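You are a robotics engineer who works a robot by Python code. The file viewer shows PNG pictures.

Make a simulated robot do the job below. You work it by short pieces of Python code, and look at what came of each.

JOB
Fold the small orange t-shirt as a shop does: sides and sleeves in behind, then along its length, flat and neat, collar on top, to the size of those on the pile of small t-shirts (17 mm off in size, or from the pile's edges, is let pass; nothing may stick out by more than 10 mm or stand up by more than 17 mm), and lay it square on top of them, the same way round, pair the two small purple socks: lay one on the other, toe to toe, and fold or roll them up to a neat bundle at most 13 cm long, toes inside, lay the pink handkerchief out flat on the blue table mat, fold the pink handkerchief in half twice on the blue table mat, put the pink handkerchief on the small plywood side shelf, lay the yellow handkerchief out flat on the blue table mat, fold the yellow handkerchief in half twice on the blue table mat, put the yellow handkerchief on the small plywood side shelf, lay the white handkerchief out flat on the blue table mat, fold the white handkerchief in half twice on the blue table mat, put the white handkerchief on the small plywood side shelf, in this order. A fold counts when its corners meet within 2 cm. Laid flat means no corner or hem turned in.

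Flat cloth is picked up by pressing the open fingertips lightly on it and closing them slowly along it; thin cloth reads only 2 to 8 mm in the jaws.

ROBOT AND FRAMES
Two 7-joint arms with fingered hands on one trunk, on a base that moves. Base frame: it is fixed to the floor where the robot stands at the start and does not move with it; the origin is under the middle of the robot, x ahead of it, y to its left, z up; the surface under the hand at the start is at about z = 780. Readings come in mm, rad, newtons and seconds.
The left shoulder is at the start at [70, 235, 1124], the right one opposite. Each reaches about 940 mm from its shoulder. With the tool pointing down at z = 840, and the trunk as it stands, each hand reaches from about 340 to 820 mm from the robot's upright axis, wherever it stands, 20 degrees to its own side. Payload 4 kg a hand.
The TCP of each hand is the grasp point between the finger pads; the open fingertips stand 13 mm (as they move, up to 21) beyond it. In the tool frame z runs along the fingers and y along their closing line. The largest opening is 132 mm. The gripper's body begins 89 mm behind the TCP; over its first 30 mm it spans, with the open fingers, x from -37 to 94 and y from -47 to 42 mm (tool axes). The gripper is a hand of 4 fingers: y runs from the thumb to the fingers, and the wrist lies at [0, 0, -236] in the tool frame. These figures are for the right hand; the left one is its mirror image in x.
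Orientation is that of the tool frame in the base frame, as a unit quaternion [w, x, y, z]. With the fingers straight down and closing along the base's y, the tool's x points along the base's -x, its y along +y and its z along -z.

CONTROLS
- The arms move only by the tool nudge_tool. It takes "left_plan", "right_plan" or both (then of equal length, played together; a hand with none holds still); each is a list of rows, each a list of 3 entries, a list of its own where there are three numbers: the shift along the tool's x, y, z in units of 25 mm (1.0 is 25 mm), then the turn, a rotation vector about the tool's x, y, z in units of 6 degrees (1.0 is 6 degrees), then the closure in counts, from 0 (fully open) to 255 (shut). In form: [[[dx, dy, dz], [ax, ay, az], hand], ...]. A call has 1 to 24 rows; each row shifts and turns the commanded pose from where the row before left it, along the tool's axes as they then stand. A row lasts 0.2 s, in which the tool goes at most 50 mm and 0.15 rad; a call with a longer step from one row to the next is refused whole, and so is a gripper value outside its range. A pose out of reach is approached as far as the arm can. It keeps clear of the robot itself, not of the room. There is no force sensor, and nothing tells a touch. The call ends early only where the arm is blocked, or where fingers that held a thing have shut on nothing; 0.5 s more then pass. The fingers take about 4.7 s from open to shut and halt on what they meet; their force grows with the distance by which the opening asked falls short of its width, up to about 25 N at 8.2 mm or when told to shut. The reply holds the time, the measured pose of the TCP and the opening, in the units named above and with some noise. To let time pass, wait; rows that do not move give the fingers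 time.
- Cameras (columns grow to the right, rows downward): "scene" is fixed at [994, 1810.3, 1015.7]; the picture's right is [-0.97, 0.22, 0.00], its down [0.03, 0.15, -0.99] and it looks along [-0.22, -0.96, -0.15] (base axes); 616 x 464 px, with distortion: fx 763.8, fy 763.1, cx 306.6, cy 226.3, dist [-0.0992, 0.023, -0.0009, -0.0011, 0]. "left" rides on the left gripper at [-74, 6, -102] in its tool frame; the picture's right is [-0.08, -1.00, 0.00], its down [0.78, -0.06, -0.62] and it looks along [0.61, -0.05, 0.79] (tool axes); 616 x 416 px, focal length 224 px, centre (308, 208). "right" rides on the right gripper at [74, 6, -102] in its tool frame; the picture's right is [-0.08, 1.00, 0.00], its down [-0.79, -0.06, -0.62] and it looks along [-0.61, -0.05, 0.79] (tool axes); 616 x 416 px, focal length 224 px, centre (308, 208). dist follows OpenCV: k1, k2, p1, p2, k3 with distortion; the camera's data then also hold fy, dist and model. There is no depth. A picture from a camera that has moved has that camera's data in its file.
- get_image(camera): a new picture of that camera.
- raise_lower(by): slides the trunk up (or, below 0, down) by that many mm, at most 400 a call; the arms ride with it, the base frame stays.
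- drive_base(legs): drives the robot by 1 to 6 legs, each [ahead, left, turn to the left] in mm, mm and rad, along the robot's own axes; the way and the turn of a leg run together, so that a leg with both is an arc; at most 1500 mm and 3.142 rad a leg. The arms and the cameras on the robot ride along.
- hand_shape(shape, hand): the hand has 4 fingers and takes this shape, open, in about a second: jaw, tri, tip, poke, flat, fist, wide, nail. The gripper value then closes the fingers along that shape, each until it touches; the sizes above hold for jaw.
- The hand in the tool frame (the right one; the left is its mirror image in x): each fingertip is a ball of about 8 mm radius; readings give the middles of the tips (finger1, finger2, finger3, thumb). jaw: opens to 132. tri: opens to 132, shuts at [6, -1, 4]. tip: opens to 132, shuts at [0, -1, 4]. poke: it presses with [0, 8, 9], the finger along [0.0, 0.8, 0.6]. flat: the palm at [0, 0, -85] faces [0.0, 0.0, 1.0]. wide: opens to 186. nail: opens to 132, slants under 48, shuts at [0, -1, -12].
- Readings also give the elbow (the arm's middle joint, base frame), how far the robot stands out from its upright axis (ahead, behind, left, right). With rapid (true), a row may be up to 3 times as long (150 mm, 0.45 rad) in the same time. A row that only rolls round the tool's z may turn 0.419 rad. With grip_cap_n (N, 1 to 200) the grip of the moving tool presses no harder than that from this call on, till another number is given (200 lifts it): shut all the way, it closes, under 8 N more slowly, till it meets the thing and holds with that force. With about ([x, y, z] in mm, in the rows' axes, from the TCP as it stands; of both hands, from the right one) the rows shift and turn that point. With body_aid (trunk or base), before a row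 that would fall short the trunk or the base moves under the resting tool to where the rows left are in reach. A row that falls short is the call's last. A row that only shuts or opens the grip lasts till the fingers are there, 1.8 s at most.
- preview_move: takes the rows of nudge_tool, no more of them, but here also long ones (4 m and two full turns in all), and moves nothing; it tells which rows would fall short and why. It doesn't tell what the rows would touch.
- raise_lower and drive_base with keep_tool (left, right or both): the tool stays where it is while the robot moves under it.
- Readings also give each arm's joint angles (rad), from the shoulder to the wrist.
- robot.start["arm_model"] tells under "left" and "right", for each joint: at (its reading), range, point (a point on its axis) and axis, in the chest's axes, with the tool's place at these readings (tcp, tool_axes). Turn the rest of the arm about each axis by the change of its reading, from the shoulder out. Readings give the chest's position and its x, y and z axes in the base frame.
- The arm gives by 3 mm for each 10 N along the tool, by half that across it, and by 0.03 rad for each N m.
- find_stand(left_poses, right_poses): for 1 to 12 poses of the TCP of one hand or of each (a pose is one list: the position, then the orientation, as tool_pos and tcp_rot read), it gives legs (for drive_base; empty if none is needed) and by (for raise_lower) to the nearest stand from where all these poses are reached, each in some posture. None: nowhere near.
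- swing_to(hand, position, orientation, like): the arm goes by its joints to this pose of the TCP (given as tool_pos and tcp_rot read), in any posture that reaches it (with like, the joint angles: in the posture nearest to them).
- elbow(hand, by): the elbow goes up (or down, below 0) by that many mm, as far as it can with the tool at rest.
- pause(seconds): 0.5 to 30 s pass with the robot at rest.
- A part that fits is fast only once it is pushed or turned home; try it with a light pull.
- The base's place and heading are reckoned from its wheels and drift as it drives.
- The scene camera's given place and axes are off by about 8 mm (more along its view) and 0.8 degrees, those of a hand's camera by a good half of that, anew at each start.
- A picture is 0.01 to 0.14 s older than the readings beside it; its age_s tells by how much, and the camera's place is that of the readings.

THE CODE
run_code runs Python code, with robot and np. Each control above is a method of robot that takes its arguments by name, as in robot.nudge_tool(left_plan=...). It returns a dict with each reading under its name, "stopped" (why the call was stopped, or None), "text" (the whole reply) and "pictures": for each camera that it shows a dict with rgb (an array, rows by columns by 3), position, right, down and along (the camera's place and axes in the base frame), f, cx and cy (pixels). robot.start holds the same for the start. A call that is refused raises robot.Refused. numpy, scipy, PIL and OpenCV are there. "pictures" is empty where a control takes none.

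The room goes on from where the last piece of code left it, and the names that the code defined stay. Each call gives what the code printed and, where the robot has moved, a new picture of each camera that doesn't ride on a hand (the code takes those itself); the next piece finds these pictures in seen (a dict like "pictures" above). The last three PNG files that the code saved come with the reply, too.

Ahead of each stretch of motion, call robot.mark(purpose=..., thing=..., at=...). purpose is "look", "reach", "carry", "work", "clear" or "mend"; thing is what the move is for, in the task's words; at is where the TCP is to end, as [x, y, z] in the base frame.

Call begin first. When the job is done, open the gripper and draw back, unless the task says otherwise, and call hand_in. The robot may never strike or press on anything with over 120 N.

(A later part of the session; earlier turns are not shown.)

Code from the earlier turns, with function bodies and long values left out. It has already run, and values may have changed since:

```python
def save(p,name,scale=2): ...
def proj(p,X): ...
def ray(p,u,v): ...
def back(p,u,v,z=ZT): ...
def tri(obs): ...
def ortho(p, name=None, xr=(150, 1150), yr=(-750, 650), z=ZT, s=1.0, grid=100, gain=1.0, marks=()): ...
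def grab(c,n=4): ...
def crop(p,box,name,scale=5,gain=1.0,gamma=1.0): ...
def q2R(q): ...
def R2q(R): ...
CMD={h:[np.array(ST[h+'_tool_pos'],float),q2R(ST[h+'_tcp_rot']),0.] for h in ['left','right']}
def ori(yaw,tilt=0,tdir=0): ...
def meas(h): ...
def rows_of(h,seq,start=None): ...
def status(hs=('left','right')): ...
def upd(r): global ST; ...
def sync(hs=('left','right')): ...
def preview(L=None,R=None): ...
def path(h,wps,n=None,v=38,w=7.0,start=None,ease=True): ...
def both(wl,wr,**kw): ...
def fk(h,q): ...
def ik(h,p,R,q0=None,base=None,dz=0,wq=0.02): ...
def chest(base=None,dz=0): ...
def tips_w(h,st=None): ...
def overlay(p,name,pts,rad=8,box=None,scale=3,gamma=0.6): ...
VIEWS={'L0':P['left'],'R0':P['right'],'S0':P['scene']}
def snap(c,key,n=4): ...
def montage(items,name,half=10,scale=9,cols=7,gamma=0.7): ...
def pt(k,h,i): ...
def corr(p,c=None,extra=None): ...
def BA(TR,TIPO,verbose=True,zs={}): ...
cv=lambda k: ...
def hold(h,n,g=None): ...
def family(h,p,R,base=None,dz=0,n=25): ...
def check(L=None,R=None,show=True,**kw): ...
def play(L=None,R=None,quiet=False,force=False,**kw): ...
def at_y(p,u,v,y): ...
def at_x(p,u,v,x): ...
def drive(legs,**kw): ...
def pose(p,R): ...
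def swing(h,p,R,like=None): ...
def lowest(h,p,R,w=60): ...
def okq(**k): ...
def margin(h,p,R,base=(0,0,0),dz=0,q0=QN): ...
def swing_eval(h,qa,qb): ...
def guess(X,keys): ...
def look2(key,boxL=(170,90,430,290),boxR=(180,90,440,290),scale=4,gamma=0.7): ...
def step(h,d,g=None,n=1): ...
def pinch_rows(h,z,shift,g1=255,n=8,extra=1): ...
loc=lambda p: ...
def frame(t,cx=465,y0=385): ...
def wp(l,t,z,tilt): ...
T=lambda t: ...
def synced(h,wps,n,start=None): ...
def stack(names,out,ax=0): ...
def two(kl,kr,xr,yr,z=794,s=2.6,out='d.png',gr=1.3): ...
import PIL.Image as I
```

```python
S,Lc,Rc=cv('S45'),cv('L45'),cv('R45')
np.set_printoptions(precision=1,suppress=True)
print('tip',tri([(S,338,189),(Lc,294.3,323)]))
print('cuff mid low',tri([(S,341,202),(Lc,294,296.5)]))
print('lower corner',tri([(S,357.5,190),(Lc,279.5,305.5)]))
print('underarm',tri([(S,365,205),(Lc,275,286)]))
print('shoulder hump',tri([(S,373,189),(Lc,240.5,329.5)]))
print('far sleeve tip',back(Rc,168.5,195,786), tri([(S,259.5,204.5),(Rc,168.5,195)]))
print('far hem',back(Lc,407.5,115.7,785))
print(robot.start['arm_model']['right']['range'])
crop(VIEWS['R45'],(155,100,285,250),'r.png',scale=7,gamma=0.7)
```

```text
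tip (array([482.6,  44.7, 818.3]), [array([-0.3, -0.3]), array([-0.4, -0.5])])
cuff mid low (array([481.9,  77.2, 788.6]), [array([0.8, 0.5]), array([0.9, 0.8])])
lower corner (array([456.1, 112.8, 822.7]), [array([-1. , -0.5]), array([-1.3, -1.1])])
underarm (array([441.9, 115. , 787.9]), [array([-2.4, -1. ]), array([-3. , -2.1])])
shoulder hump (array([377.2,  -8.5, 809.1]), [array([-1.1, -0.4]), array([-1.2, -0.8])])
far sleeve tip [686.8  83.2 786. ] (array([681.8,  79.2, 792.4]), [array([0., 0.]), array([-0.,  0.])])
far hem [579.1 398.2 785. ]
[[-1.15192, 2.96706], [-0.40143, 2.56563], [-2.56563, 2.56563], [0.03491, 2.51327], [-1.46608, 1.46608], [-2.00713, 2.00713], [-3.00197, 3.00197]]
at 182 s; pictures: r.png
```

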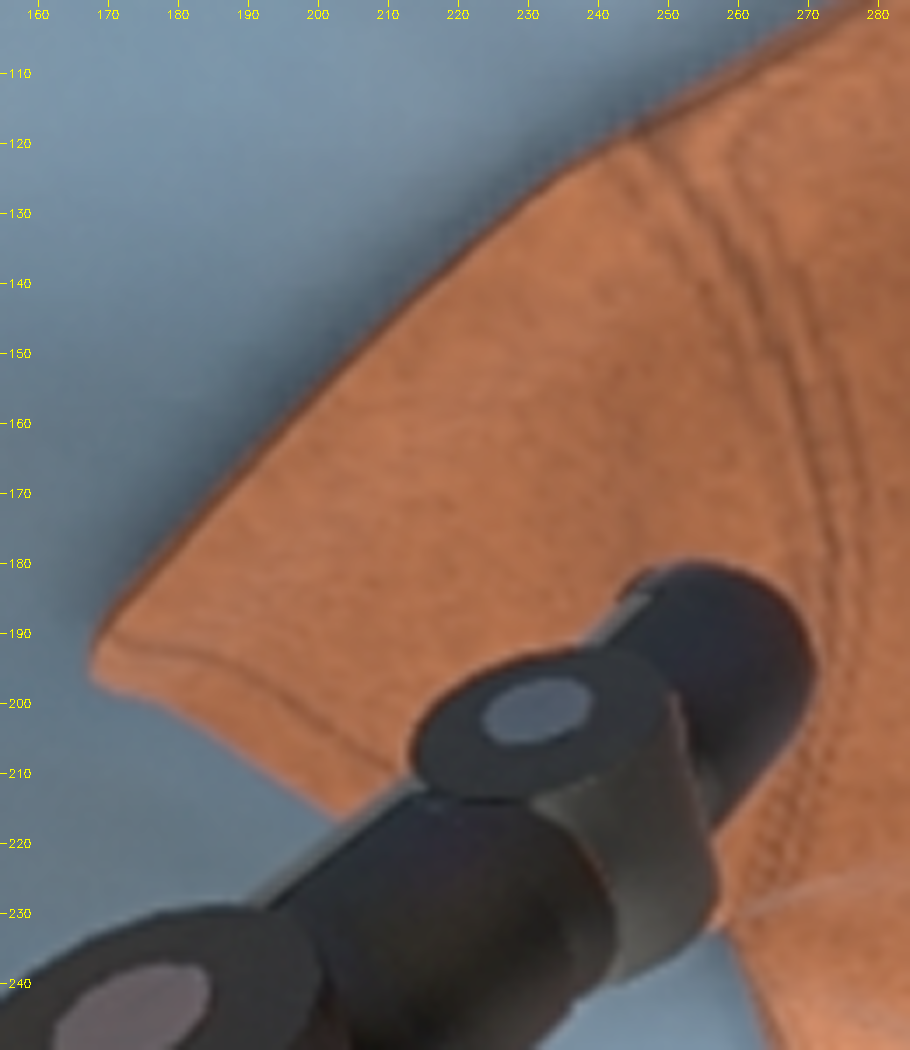

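```python
def A(t): return ori(180,t,0)     # fingers pointing away from the robot
def tcp_for(ptool,R,pw): return np.array(pw,float)-R.apply(ptool)
F=np.array([0,30,5.]); R20=A(20)
w=[(tcp_for(F,R20,(432,66,835)),R20,170),(tcp_for(F,R20,(428,68,803)),R20,170)]
r1=path('right',w,n=6)
r2=path('right',[(tcp_for(F,R20,(445,71,799)),R20,170),(tcp_for(F,R20,(535,88,798.5)),R20,170)],n=7,start=r1[-1],ease=False)
r3=path('right',[((600,86,845),A(12),170),((648,82,850),A(2),170)],n=5,start=r2[-1])
Rr=r1+r2+r3
Ll=hold('left',10)+path('left',[((548,384,850),A(2),170)],n=8)
print(len(Rr),len(Ll),check(L=Ll,R=Rr,show=False))
for r in Rr: print(r[0])
```

```text
18 18 True
[506.8  30.2 893.7]
[484.4  47.4 884.7]
[468.2  59.5 869.4]
[458.7  65.9 850.8]
[455.2  67.7 830.1]
[454.5  68.  818. ]
[469.4  70.6 814.1]
[484.6  73.4 813.8]
[499.8  76.2 813.7]
[515.1  79.  813.6]
[530.4  81.9 813.5]
[545.9  84.9 813.5]
[561.5  88.  813.5]
[572.1  87.6 825.9]
[594.7  86.3 843.4]
[619.1  84.6 848.1]
[638.6  82.9 849.8]
[648.  82. 850.]
at 182 s; pictures: scene
```

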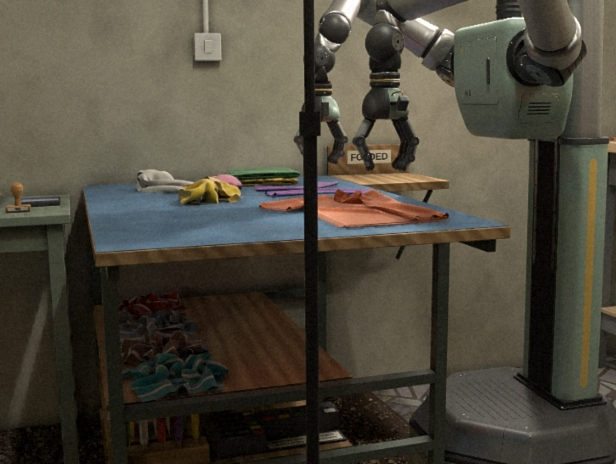

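```python
robot.mark(purpose='work',thing='small orange t-shirt (smooth the folded-in sleeve, on to the far side)',at=[648,82,850])
play(L=Ll,R=Rr)
look2('46'); snap('scene','S46',n=8)
two('L46','R46',(300,750),(-100,450),z=788,s=2.0)
crop(VIEWS['S46'],(250,170,460,240),'s.png',scale=7,gamma=0.7)
crop(VIEWS['L46'],(170,90,430,350),'l.png',scale=4,gamma=0.7)
```

```text
left pos [548.5 384.  850.6] err [0.5 0.  0.6] rot err deg [-0.3 -0.1 -0.2] w 43.8 g 170 
   q [2.128, 0.759, -2.234, 1.824, -1.19, 0.278, -0.574] elbow [307.9, 559.1, 1248.9] 
   tips [[-22.8, 30.2, 4.8], [0.2, 29.8, 4.6], [23.4, 30.7, 5.5], [-0.9, -32.1, 4.3]]
right pos [648.5  81.9 849.9] err [ 0.5 -0.1 -0.1] rot err deg [0.2 0.1 0.2] w 43.8 g 170 
   q [1.979, -0.03, -2.25, 1.155, -1.056, 0.6, -0.356] elbow [393.9, -98.1, 1242.8] 
   tips [[23.0, 30.3, 5.0], [0.4, 30.8, 4.9], [-23.5, 29.4, 5.5], [-0.2, -32.0, 4.3]]
t 186.4 base [-3.0, 103.0, 0.004] chest [14.9, 104.3, 1124.7] stopped None
at 186 s; pictures: scene, d.png, s.png, l.png
```

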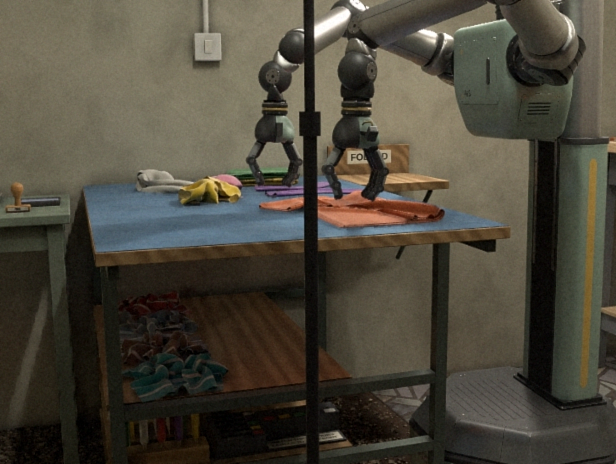

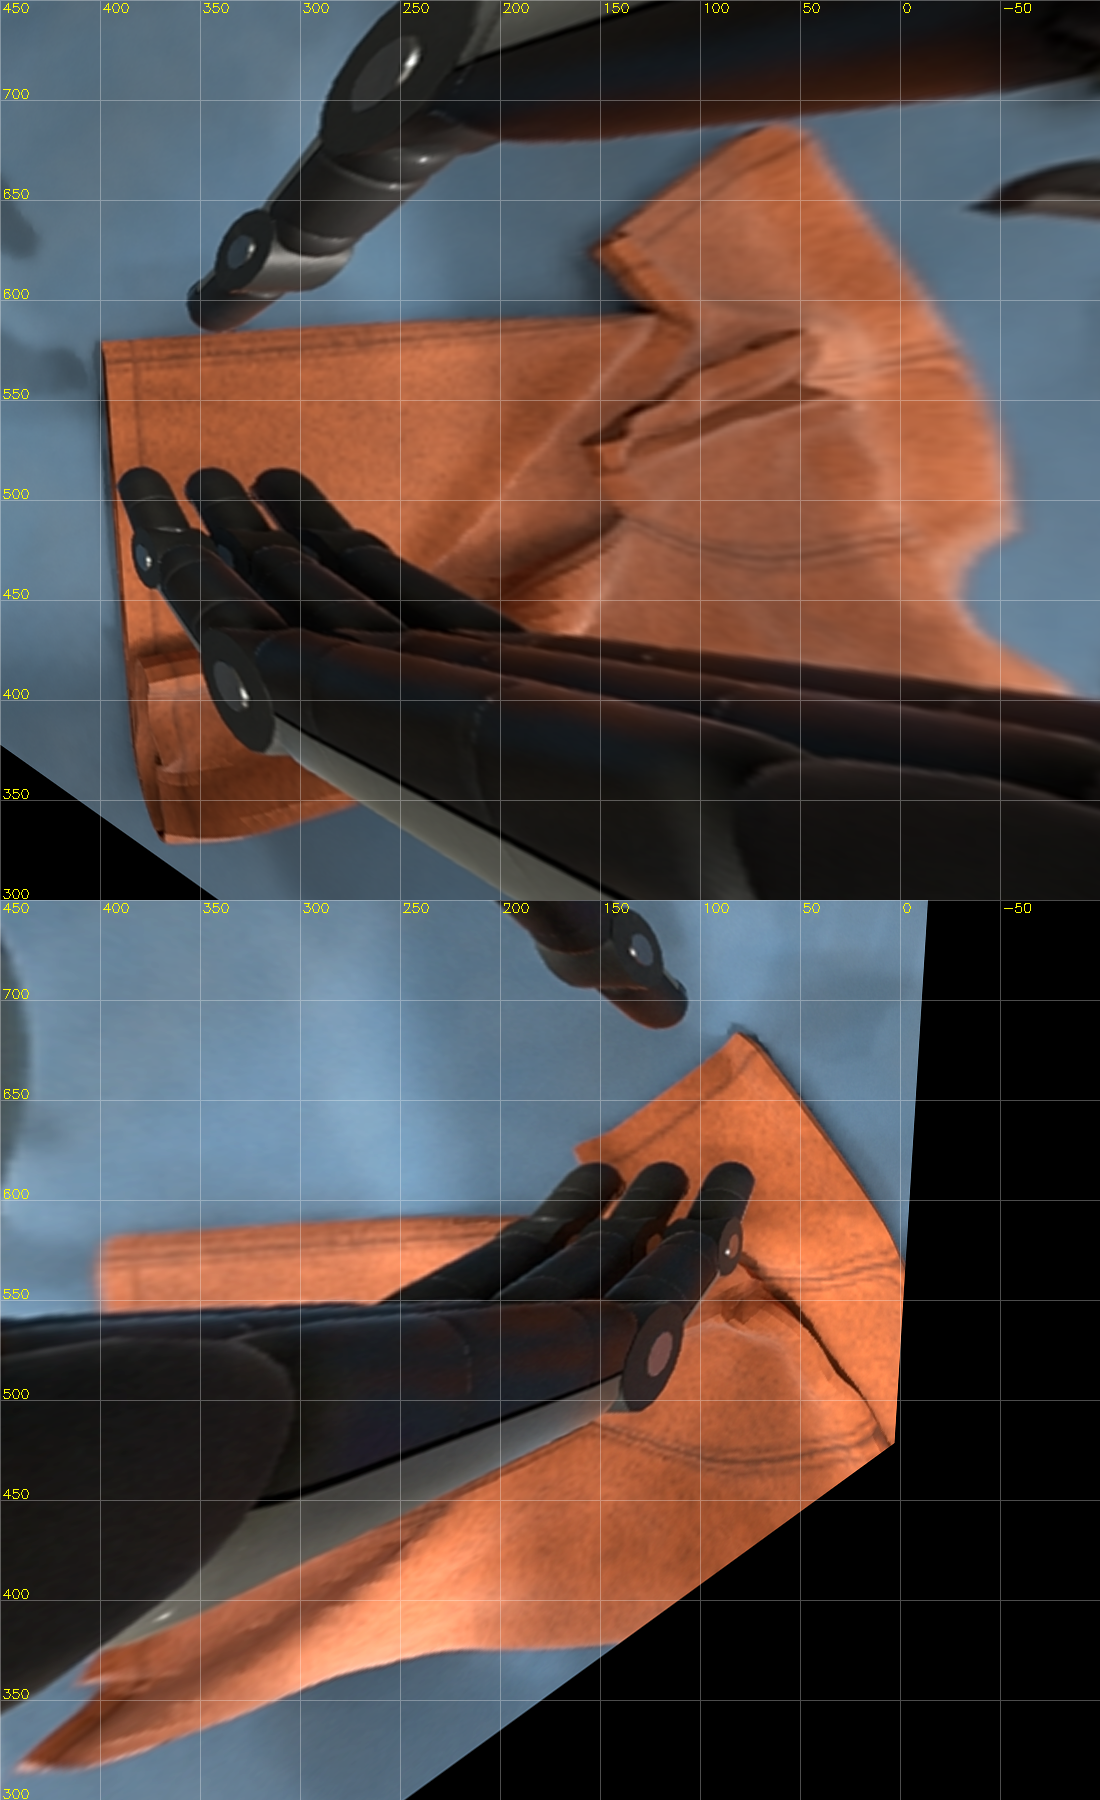

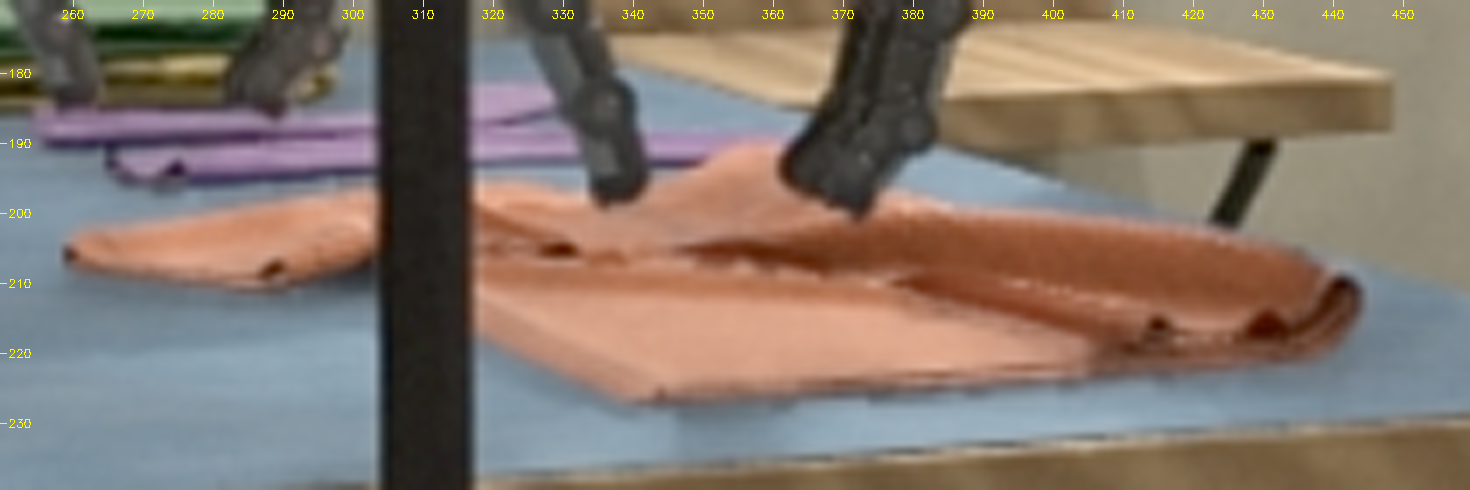

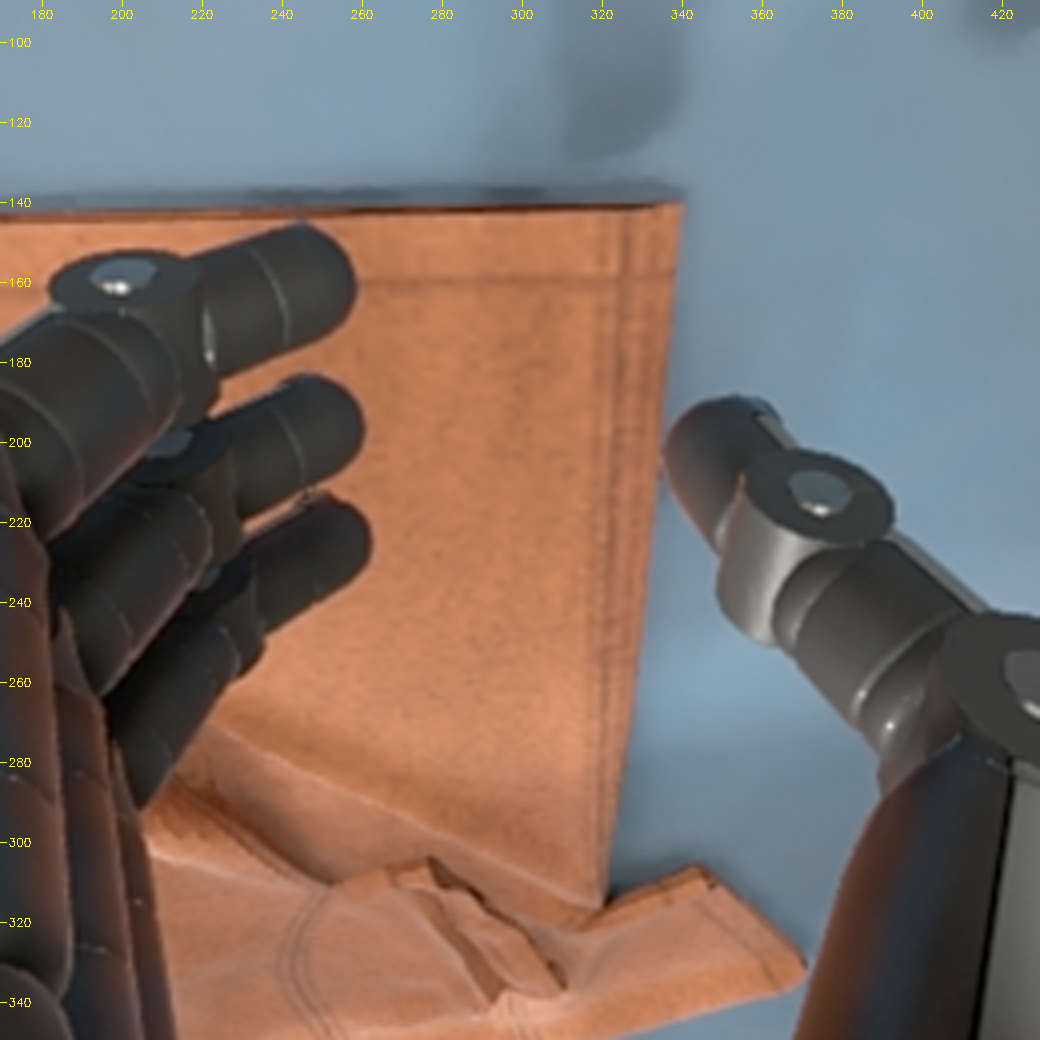

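```python
robot.mark(purpose='mend',thing='small orange t-shirt (near side fold rolled in too far)',at=[445,30,872])
play(R=path('right',[((445,30,872),A(0),160)]))
look2('47'); snap('scene','S47',n=8)
ortho(cv('R47'),'d.png',xr=(300,720),yr=(-80,420),z=795,s=2.4,grid=50,gain=1.3)
crop(VIEWS['R47'],(150,20,450,300),'r.png',scale=4,gamma=0.7)
crop(VIEWS['S47'],(250,170,460,240),'s.png',scale=7,gamma=0.7)
```

```text
right pos [445.3  29.7 871.1] err [ 0.3 -0.3 -0.9] rot err deg [ 0.2  0.1 -0.3] w 48.6 g 160 
   q [2.115, 0.379, -1.997, 2.08, -1.14, 0.326, 0.101] elbow [359.9, -235.0, 1285.0] 
   tips [[22.4, 31.5, 5.7], [0.0, 31.7, 4.8], [-22.0, 31.1, 4.8], [-0.1, -34.7, 3.5]]
t 189.0 base [-3.0, 103.0, 0.004] chest [14.2, 103.5, 1124.7] stopped None
at 189 s; pictures: scene, d.png, r.png, s.png
```

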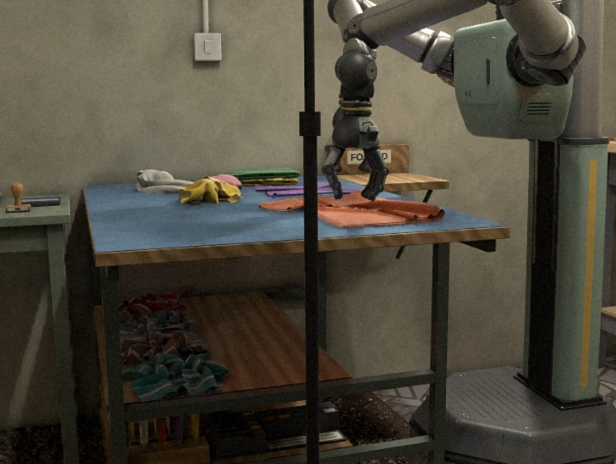

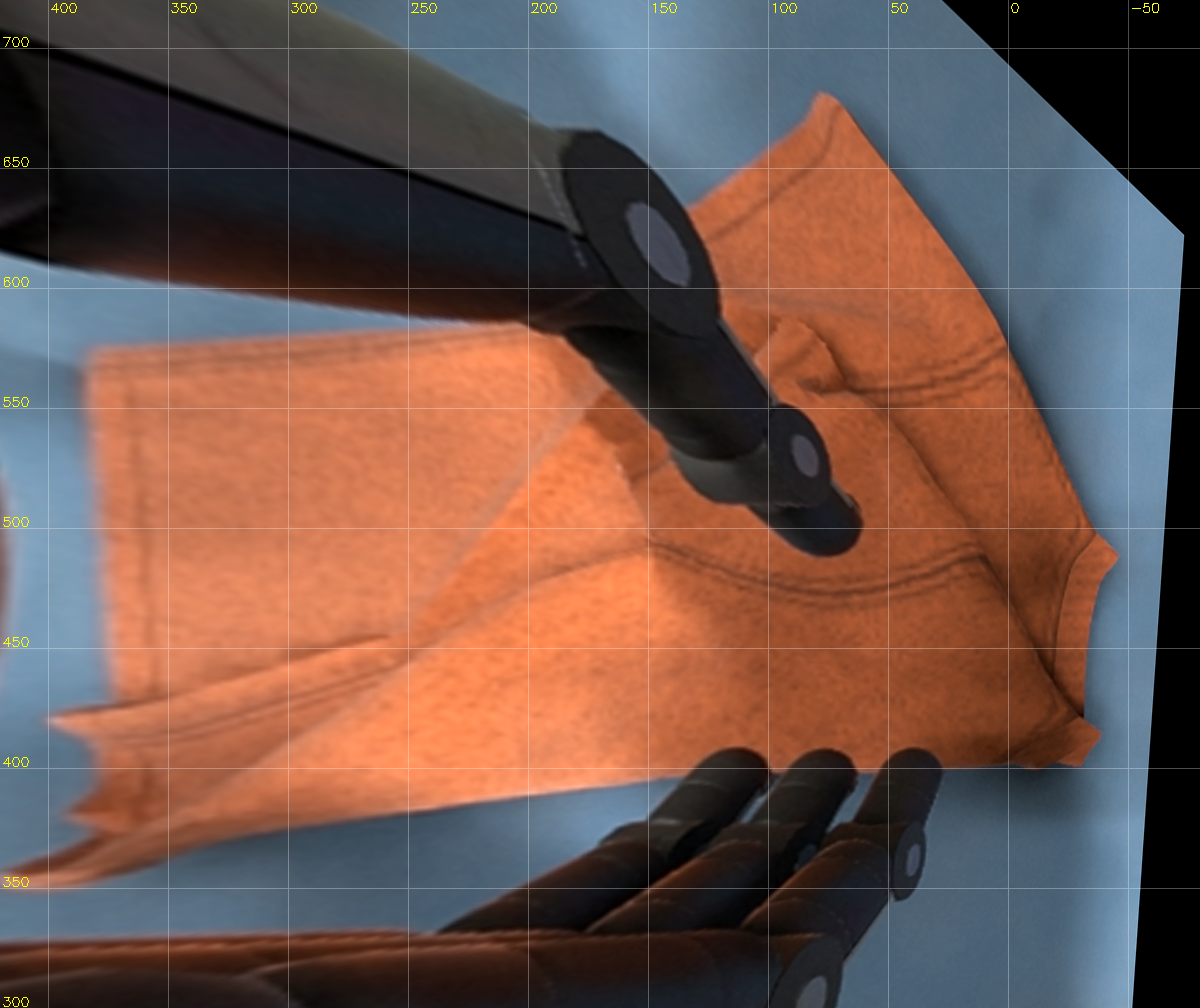

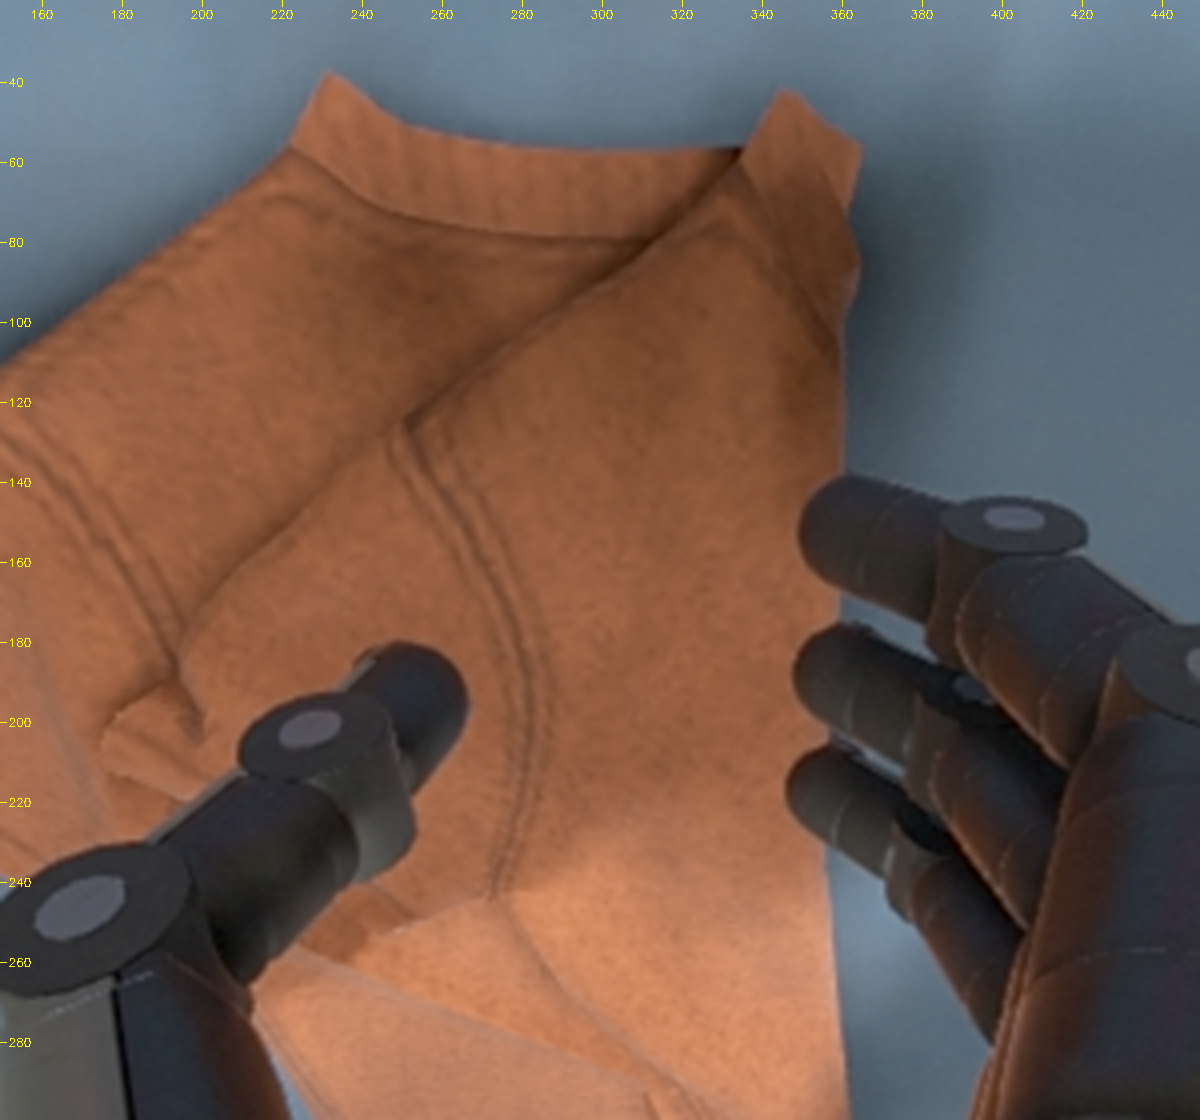

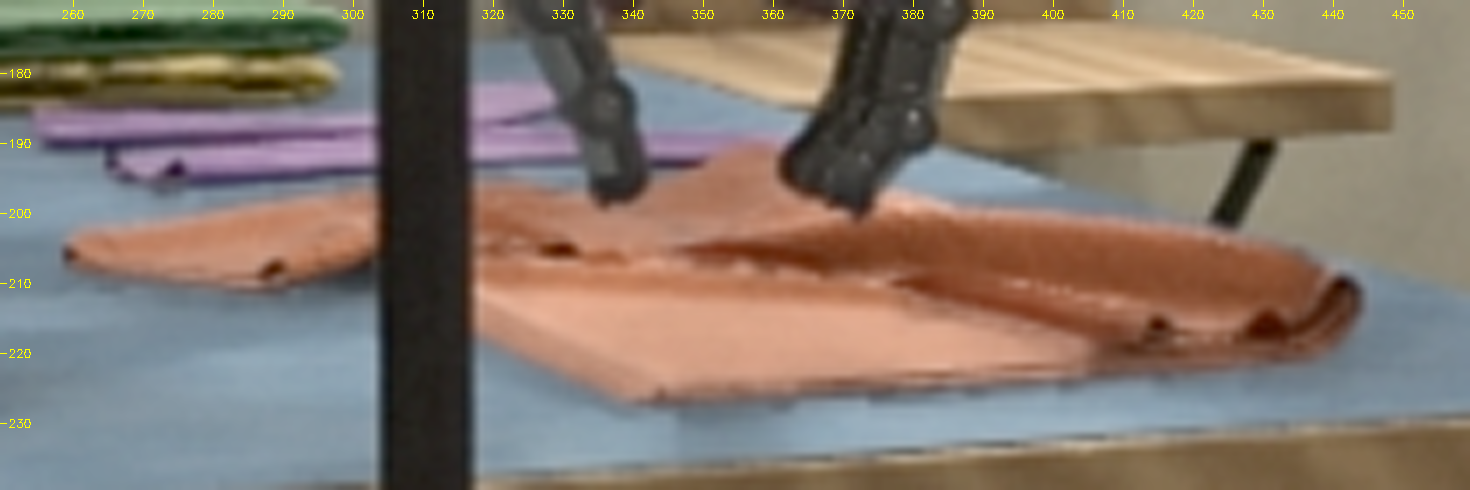

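```python
crop(VIEWS['L46'],(190,260,390,370),'l.png',scale=6,gamma=0.7)
crop(VIEWS['R46'],(330,0,616,330),'r.png',scale=4,gamma=0.7)
crop(VIEWS['R47'],(190,220,420,345),'r2.png',scale=6,gamma=0.7)
```

```text
at 189 s; pictures: l.png, r.png, r2.png
```

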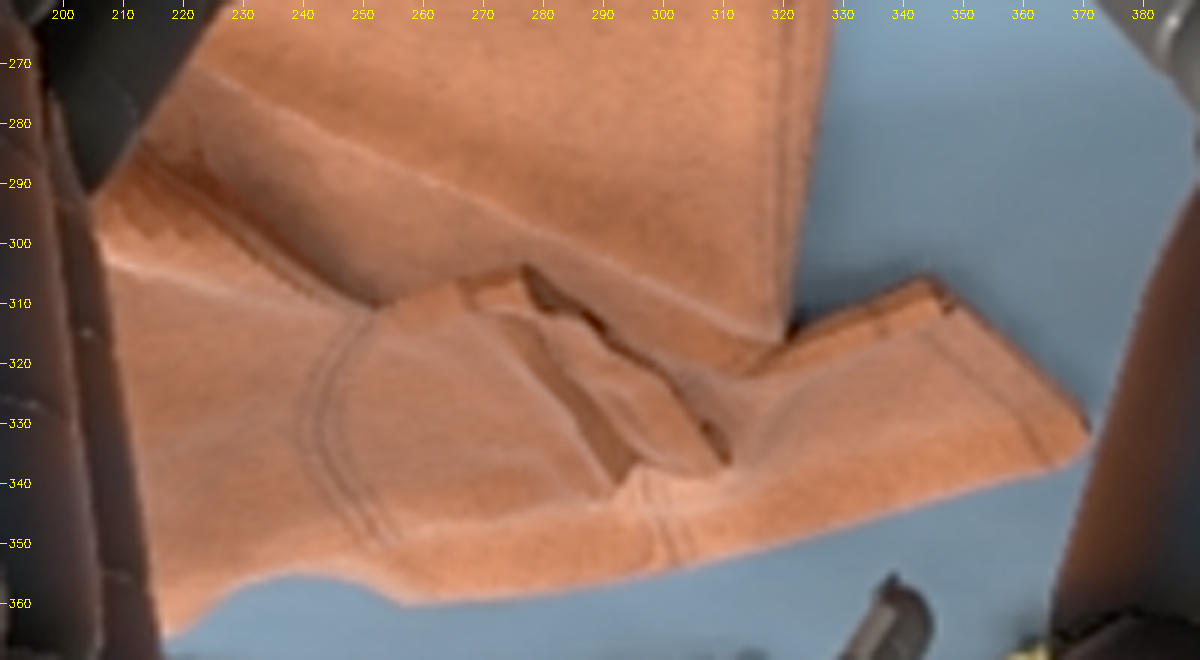

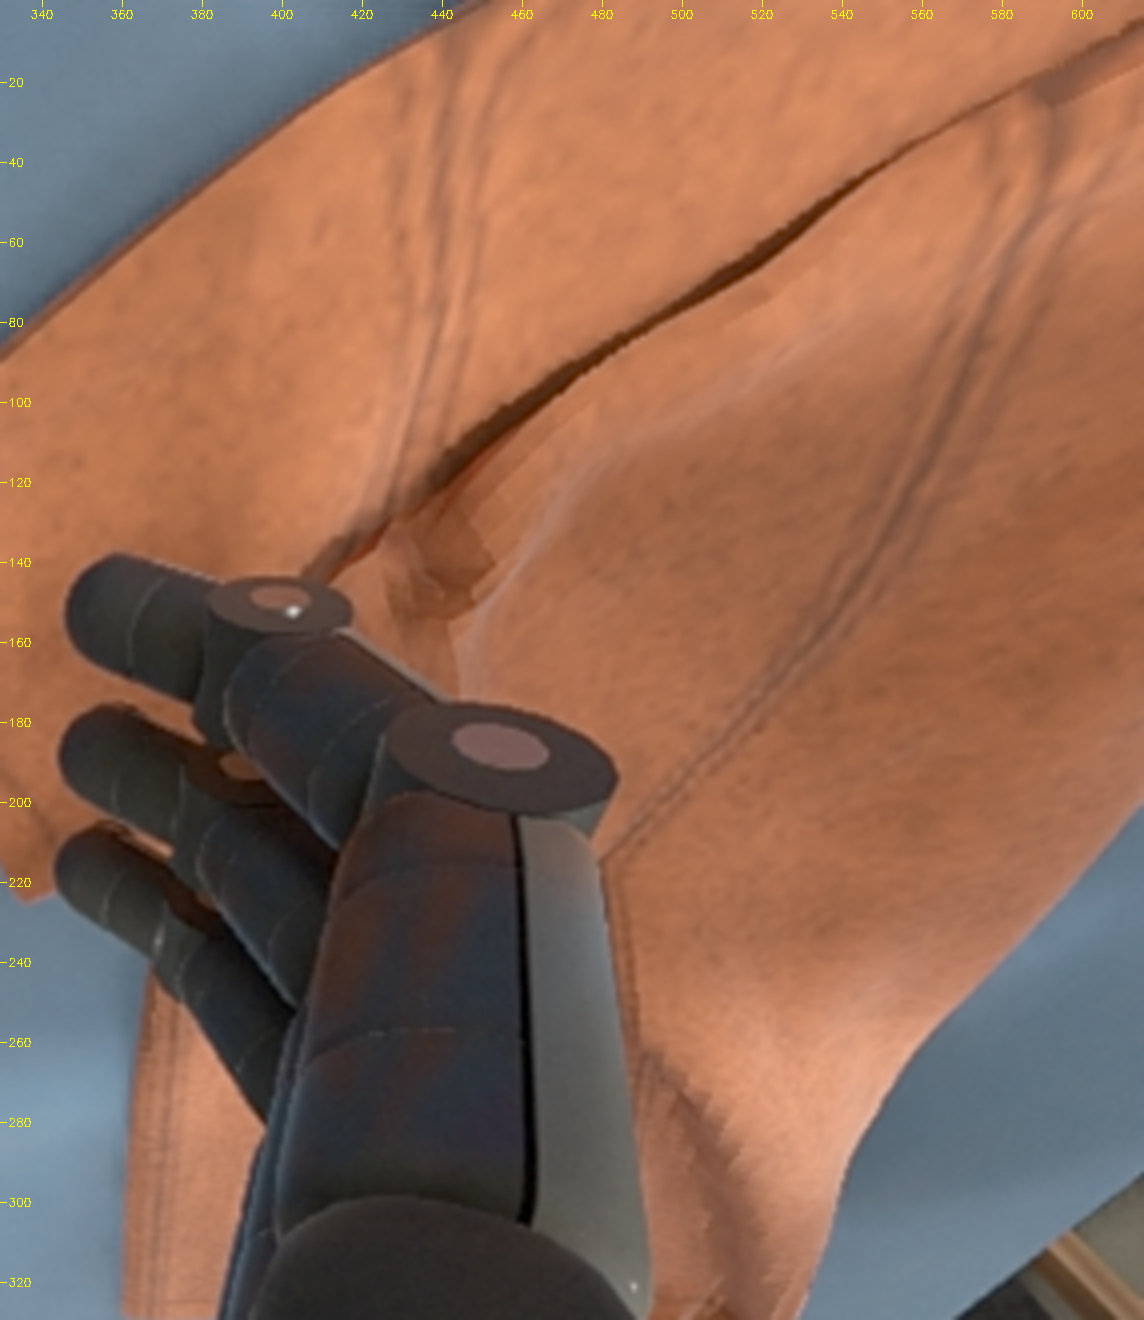

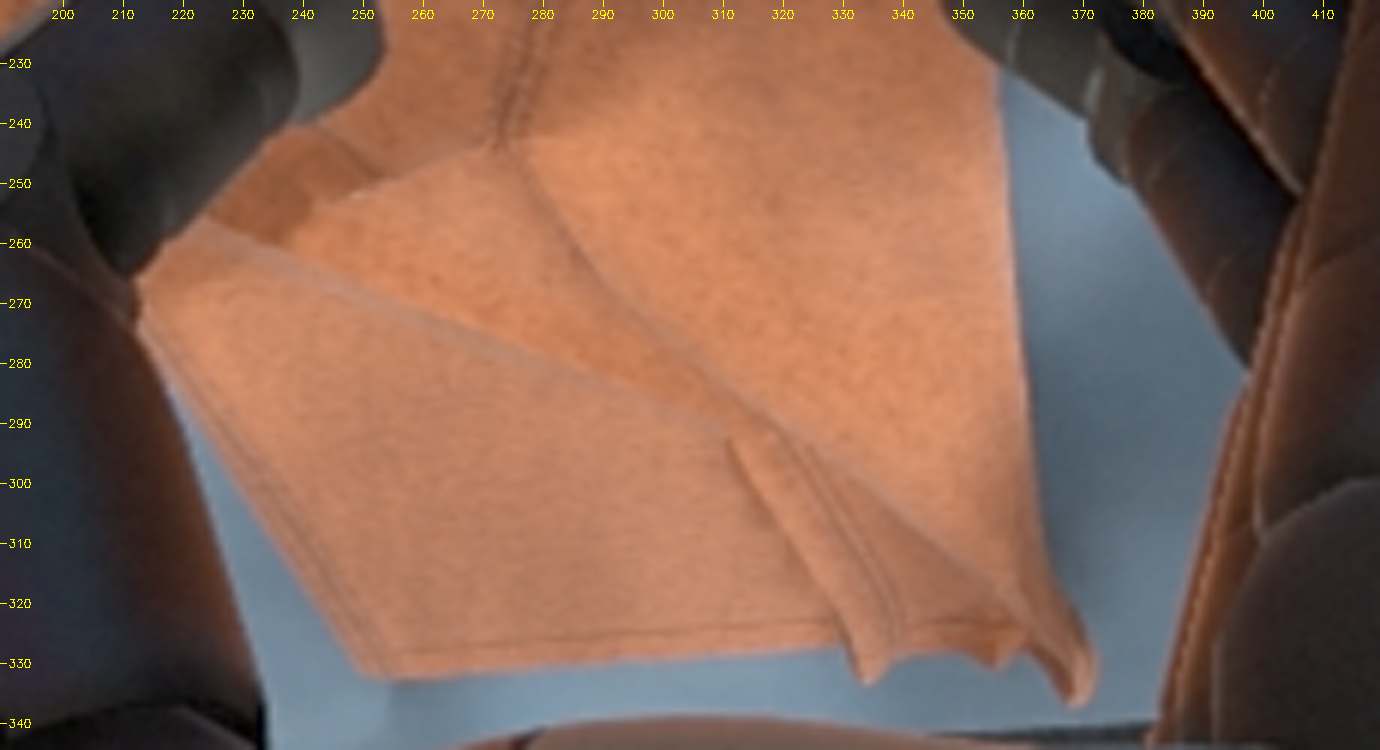

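```python
S,L6,R6,R7=cv('S47'),cv('L46'),cv('R46'),cv('R47')
def t(n,o): X,e=tri(o); print(n,X,[tuple(x) for x in np.array(e).round(1).tolist()])
t('underarm',[(L6,252,311),(R6,480,214),(R7,273,243.5)])
t('shoulder seam end',[(L6,253,350),(R6,589,23),(R7,252,124)])
t('sleeve tip',[(L6,311,337),(R7,175,207)])
t('lower corner',[(L6,277,304),(R7,238,260)])
t('hem flap corner',[(S,414.5,214.5),(R7,334,333.5)])
t('hem loop top',[(S,441,209),(R7,369,337)])
t('neck pt near',[(S,357,190),(R7,346,42)])
t('neck pt far',[(L6,258,360),(R7,232,37.5)])
# plane sweep for the flap surface between R46 and R47
import cv2
def sweep(a,b,xy,zs=np.arange(780,830,1.0),r=14):
    ga=cv2.GaussianBlur(a['rgb'].astype(np.float32).mean(2),(0,0),0.7); gb=cv2.GaussianBlur(b['rgb'].astype(np.float32).mean(2),(0,0),0.7)
    out=[]
    for z in zs:
        gx,gy=np.meshgrid(np.arange(-r,r+.1,0.7),np.arange(-r,r+.1,0.7)); P=np.stack([gx+xy[0],gy+xy[1],np.full(gx.shape,z)],-1)
        v=[]
        for c,g in ((a,ga),(b,gb)):
            uv=proj(c,P).astype(np.float32); im=cv2.remap(g,uv[...,0],uv[...,1],cv2.INTER_LINEAR); im=im-cv2.GaussianBlur(im,(0,0),5); v.append(im/ (im.std()+1e-6))
        out.append((v[0]*v[1]).mean())
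    k=int(np.argmax(out)); return zs[k],round(float(out[k]),2)
for xy in [(478,30),(472,60),(474,90),(480,115),(445,50),(445,90),(425,90),(425,130),(450,140),(510,50)]: print(xy,sweep(R6,R7,xy))
```

```text
underarm [493.6 149.3 793.6] [(0.1, 0.2), (-0.1, 1.0), (0.1, -0.8)]
shoulder seam end [487.   11.2 792.4] [(1.8, -0.9), (6.9, -2.7), (1.8, 1.0)]
sleeve tip [581.4  83.1 801.2] [(-0.2, -0.2), (-0.5, 0.1)]
lower corner [534.7 172.1 797.7] [(4.3, 1.7), (5.2, -0.7)]
hem flap corner [420.4 388.9 799.4] [(-0.1, 0.1), (0.1, 0.1)]
hem loop top [360.2 384.9 808.1] [(0.2, -0.2), (-0.3, -0.3)]
neck pt near [411.5 -37.8 803.2] [(-1.5, 0.2), (5.8, 1.6)]
neck pt far [489.  -46.  791.3] [(0.1, 0.0), (0.4, 0.1)]
(478, 30) (np.float64(812.0), 0.2)
(472, 60) (np.float64(792.0), 0.85)
(474, 90) (np.float64(792.0), 0.81)
(480, 115) (np.float64(793.0), 0.78)
(445, 50) (np.float64(806.0), 0.23)
(445, 90) (np.float64(817.0), 0.24)
(425, 90) (np.float64(805.0), 0.2)
(425, 130) (np.float64(803.0), 0.25)
(450, 140) (np.float64(796.0), 0.53)
(510, 50) (np.float64(787.0), 0.46)
at 189 s; pictures: none, as the robot has not moved
```

```python
robot.mark(purpose='mend',thing='small orange t-shirt (draw the near flap back)',at=[465,70,813])
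r1=path('right',[(tcp_for(F,R20,(478,74,825)),R20,170),(tcp_for(F,R20,(480,78,798.3)),R20,170)],n=7)
r2=path('right',[(tcp_for(F,R20,(440,69,798.3)),R20,170)],n=4,start=r1[-1],ease=False)
play(R=r1+r2)
print(tips_w('right'))
snap('right','R48'); snap('left','L48'); snap('scene','S48',n=8)
two('L48','R48',(300,720),(-80,420),z=793,s=2.0)
crop(VIEWS['S48'],(250,170,460,240),'s.png',scale=7,gamma=0.7)
```

```text
right pos [466.6  68.9 812.1] err [ 0.1 -0.1 -1.2] rot err deg [-0.1  0.  -0.1] w 43.0 g 170 
   q [2.028, 0.166, -2.075, 2.166, -1.11, -0.185, 0.361] elbow [386.8, -163.0, 1263.9] 
   tips [[22.9, 30.1, 5.2], [0.8, 30.6, 4.7], [-22.2, 30.2, 4.7], [0.1, -30.7, 3.8]]
t 191.6 base [-3.0, 103.0, 0.004] chest [13.8, 103.9, 1125.8] stopped None
[[440.   46.  797. ]
 [439.4  68.1 797.2]
 [439.9  91.1 797.4]
 [496.8  68.8 819. ]]
at 192 s; pictures: scene, _b.png, d.png, s.png
```

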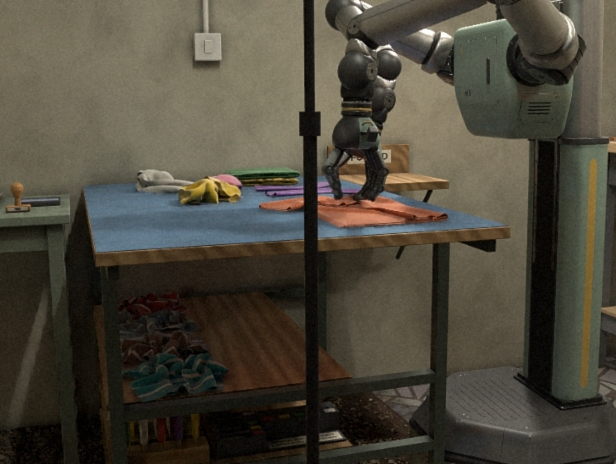

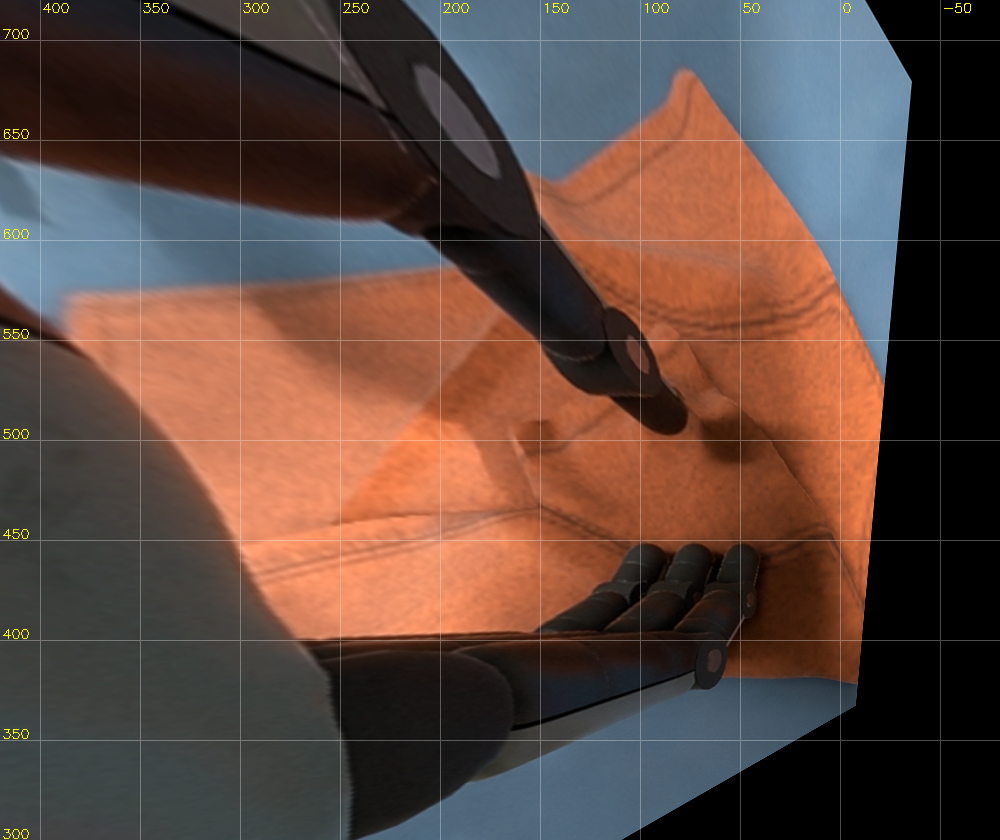

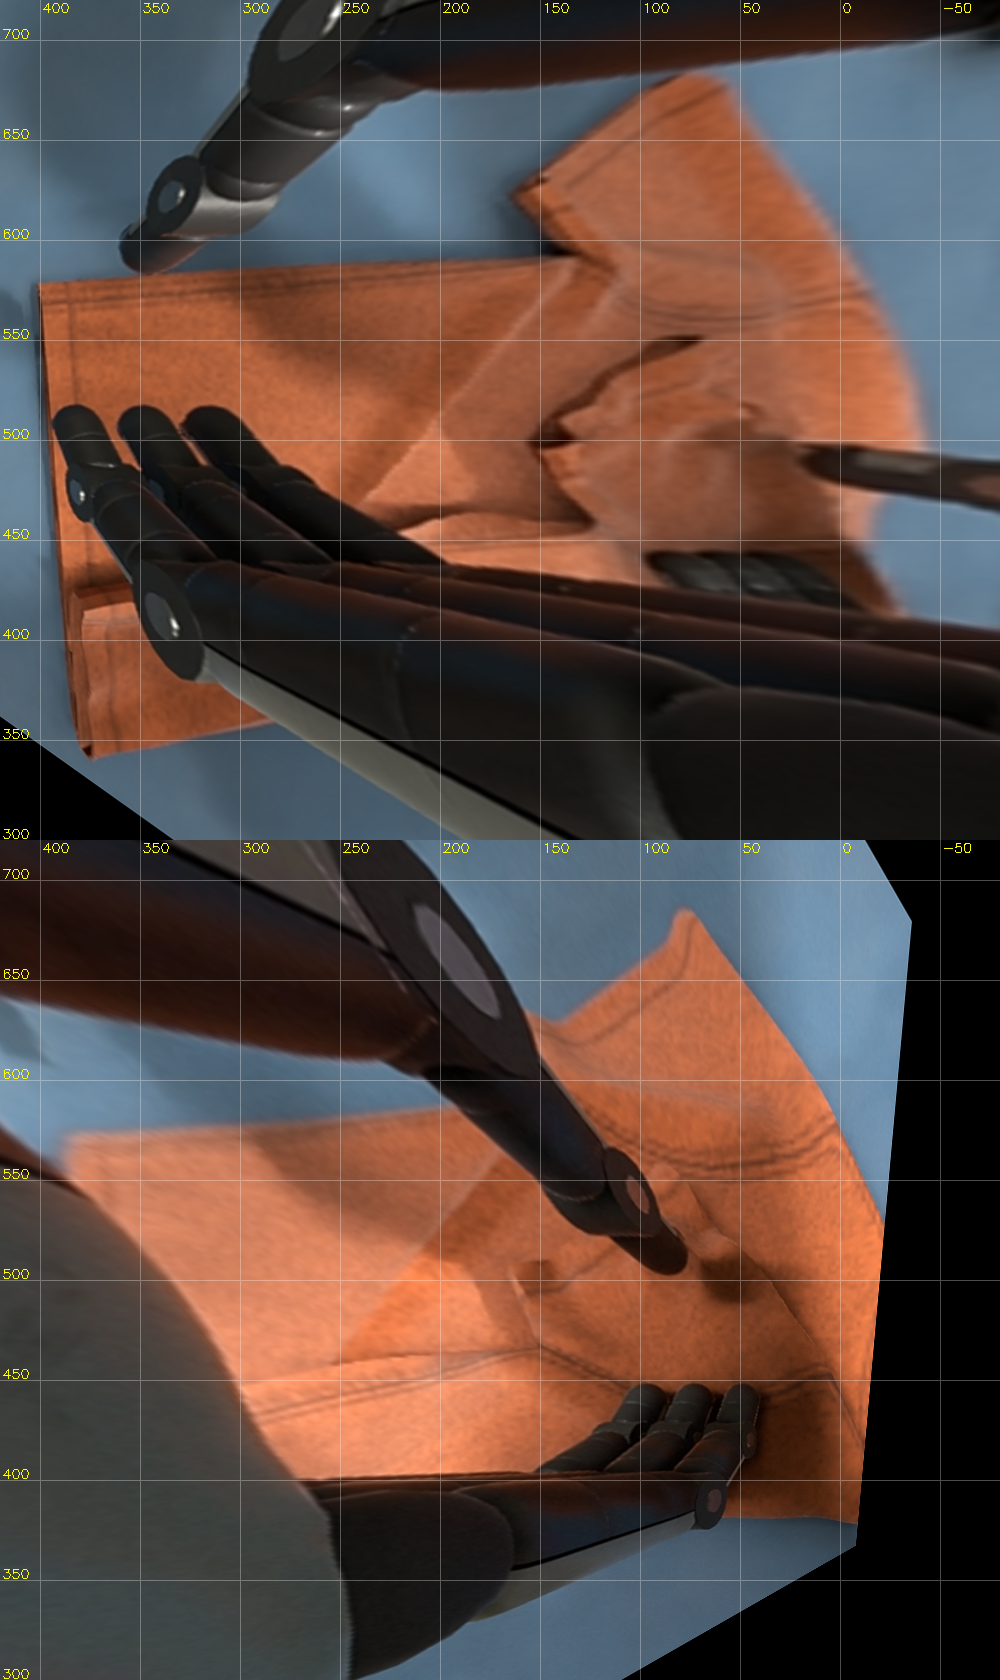

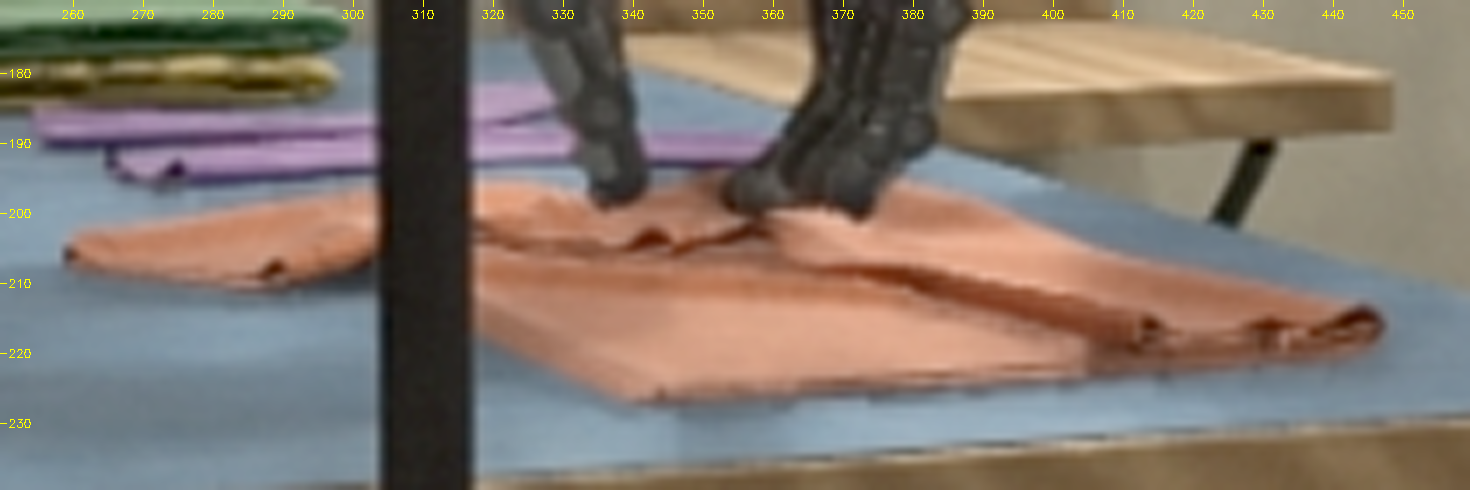

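```python
robot.mark(purpose='mend',thing='small orange t-shirt (draw the near flap back)',at=[418,64,813])
r2=path('right',[(tcp_for(F,R20,(392,64,798.8)),R20,170)],n=5,ease=False)
r3=path('right',[((424,62,835),A(18),170),((500,40,890),A(4),170)],n=6,start=r2[-1])
play(R=r2+r2[-1:]+r3)
snap('right','R49'); snap('left','L49'); snap('scene','S49',n=8)
crop(VIEWS['R49'],(150,20,480,340),'r.png',scale=3.6,gamma=0.7)
ortho(cv('R49'),'d.png',xr=(300,720),yr=(-80,420),z=793,s=2.4,grid=50,gain=1.3)
crop(VIEWS['S49'],(250,170,460,240),'s.png',scale=7,gamma=0.7)
```

```text
right pos [500.3  39.8 889.3] err [ 0.3 -0.2 -0.7] rot err deg [-0.   0.1  0.2] w 43.0 g 170 
   q [2.143, 0.321, -2.026, 1.927, -1.138, 0.337, -0.002] elbow [360.2, -215.9, 1296.2] 
   tips [[22.9, 30.1, 5.2], [0.8, 30.6, 4.7], [-22.2, 30.2, 4.7], [0.1, -30.7, 3.8]]
t 194.5 base [-3.0, 103.0, 0.004] chest [14.1, 103.7, 1125.6] stopped None
at 195 s; pictures: scene, r.png, d.png, s.png
```

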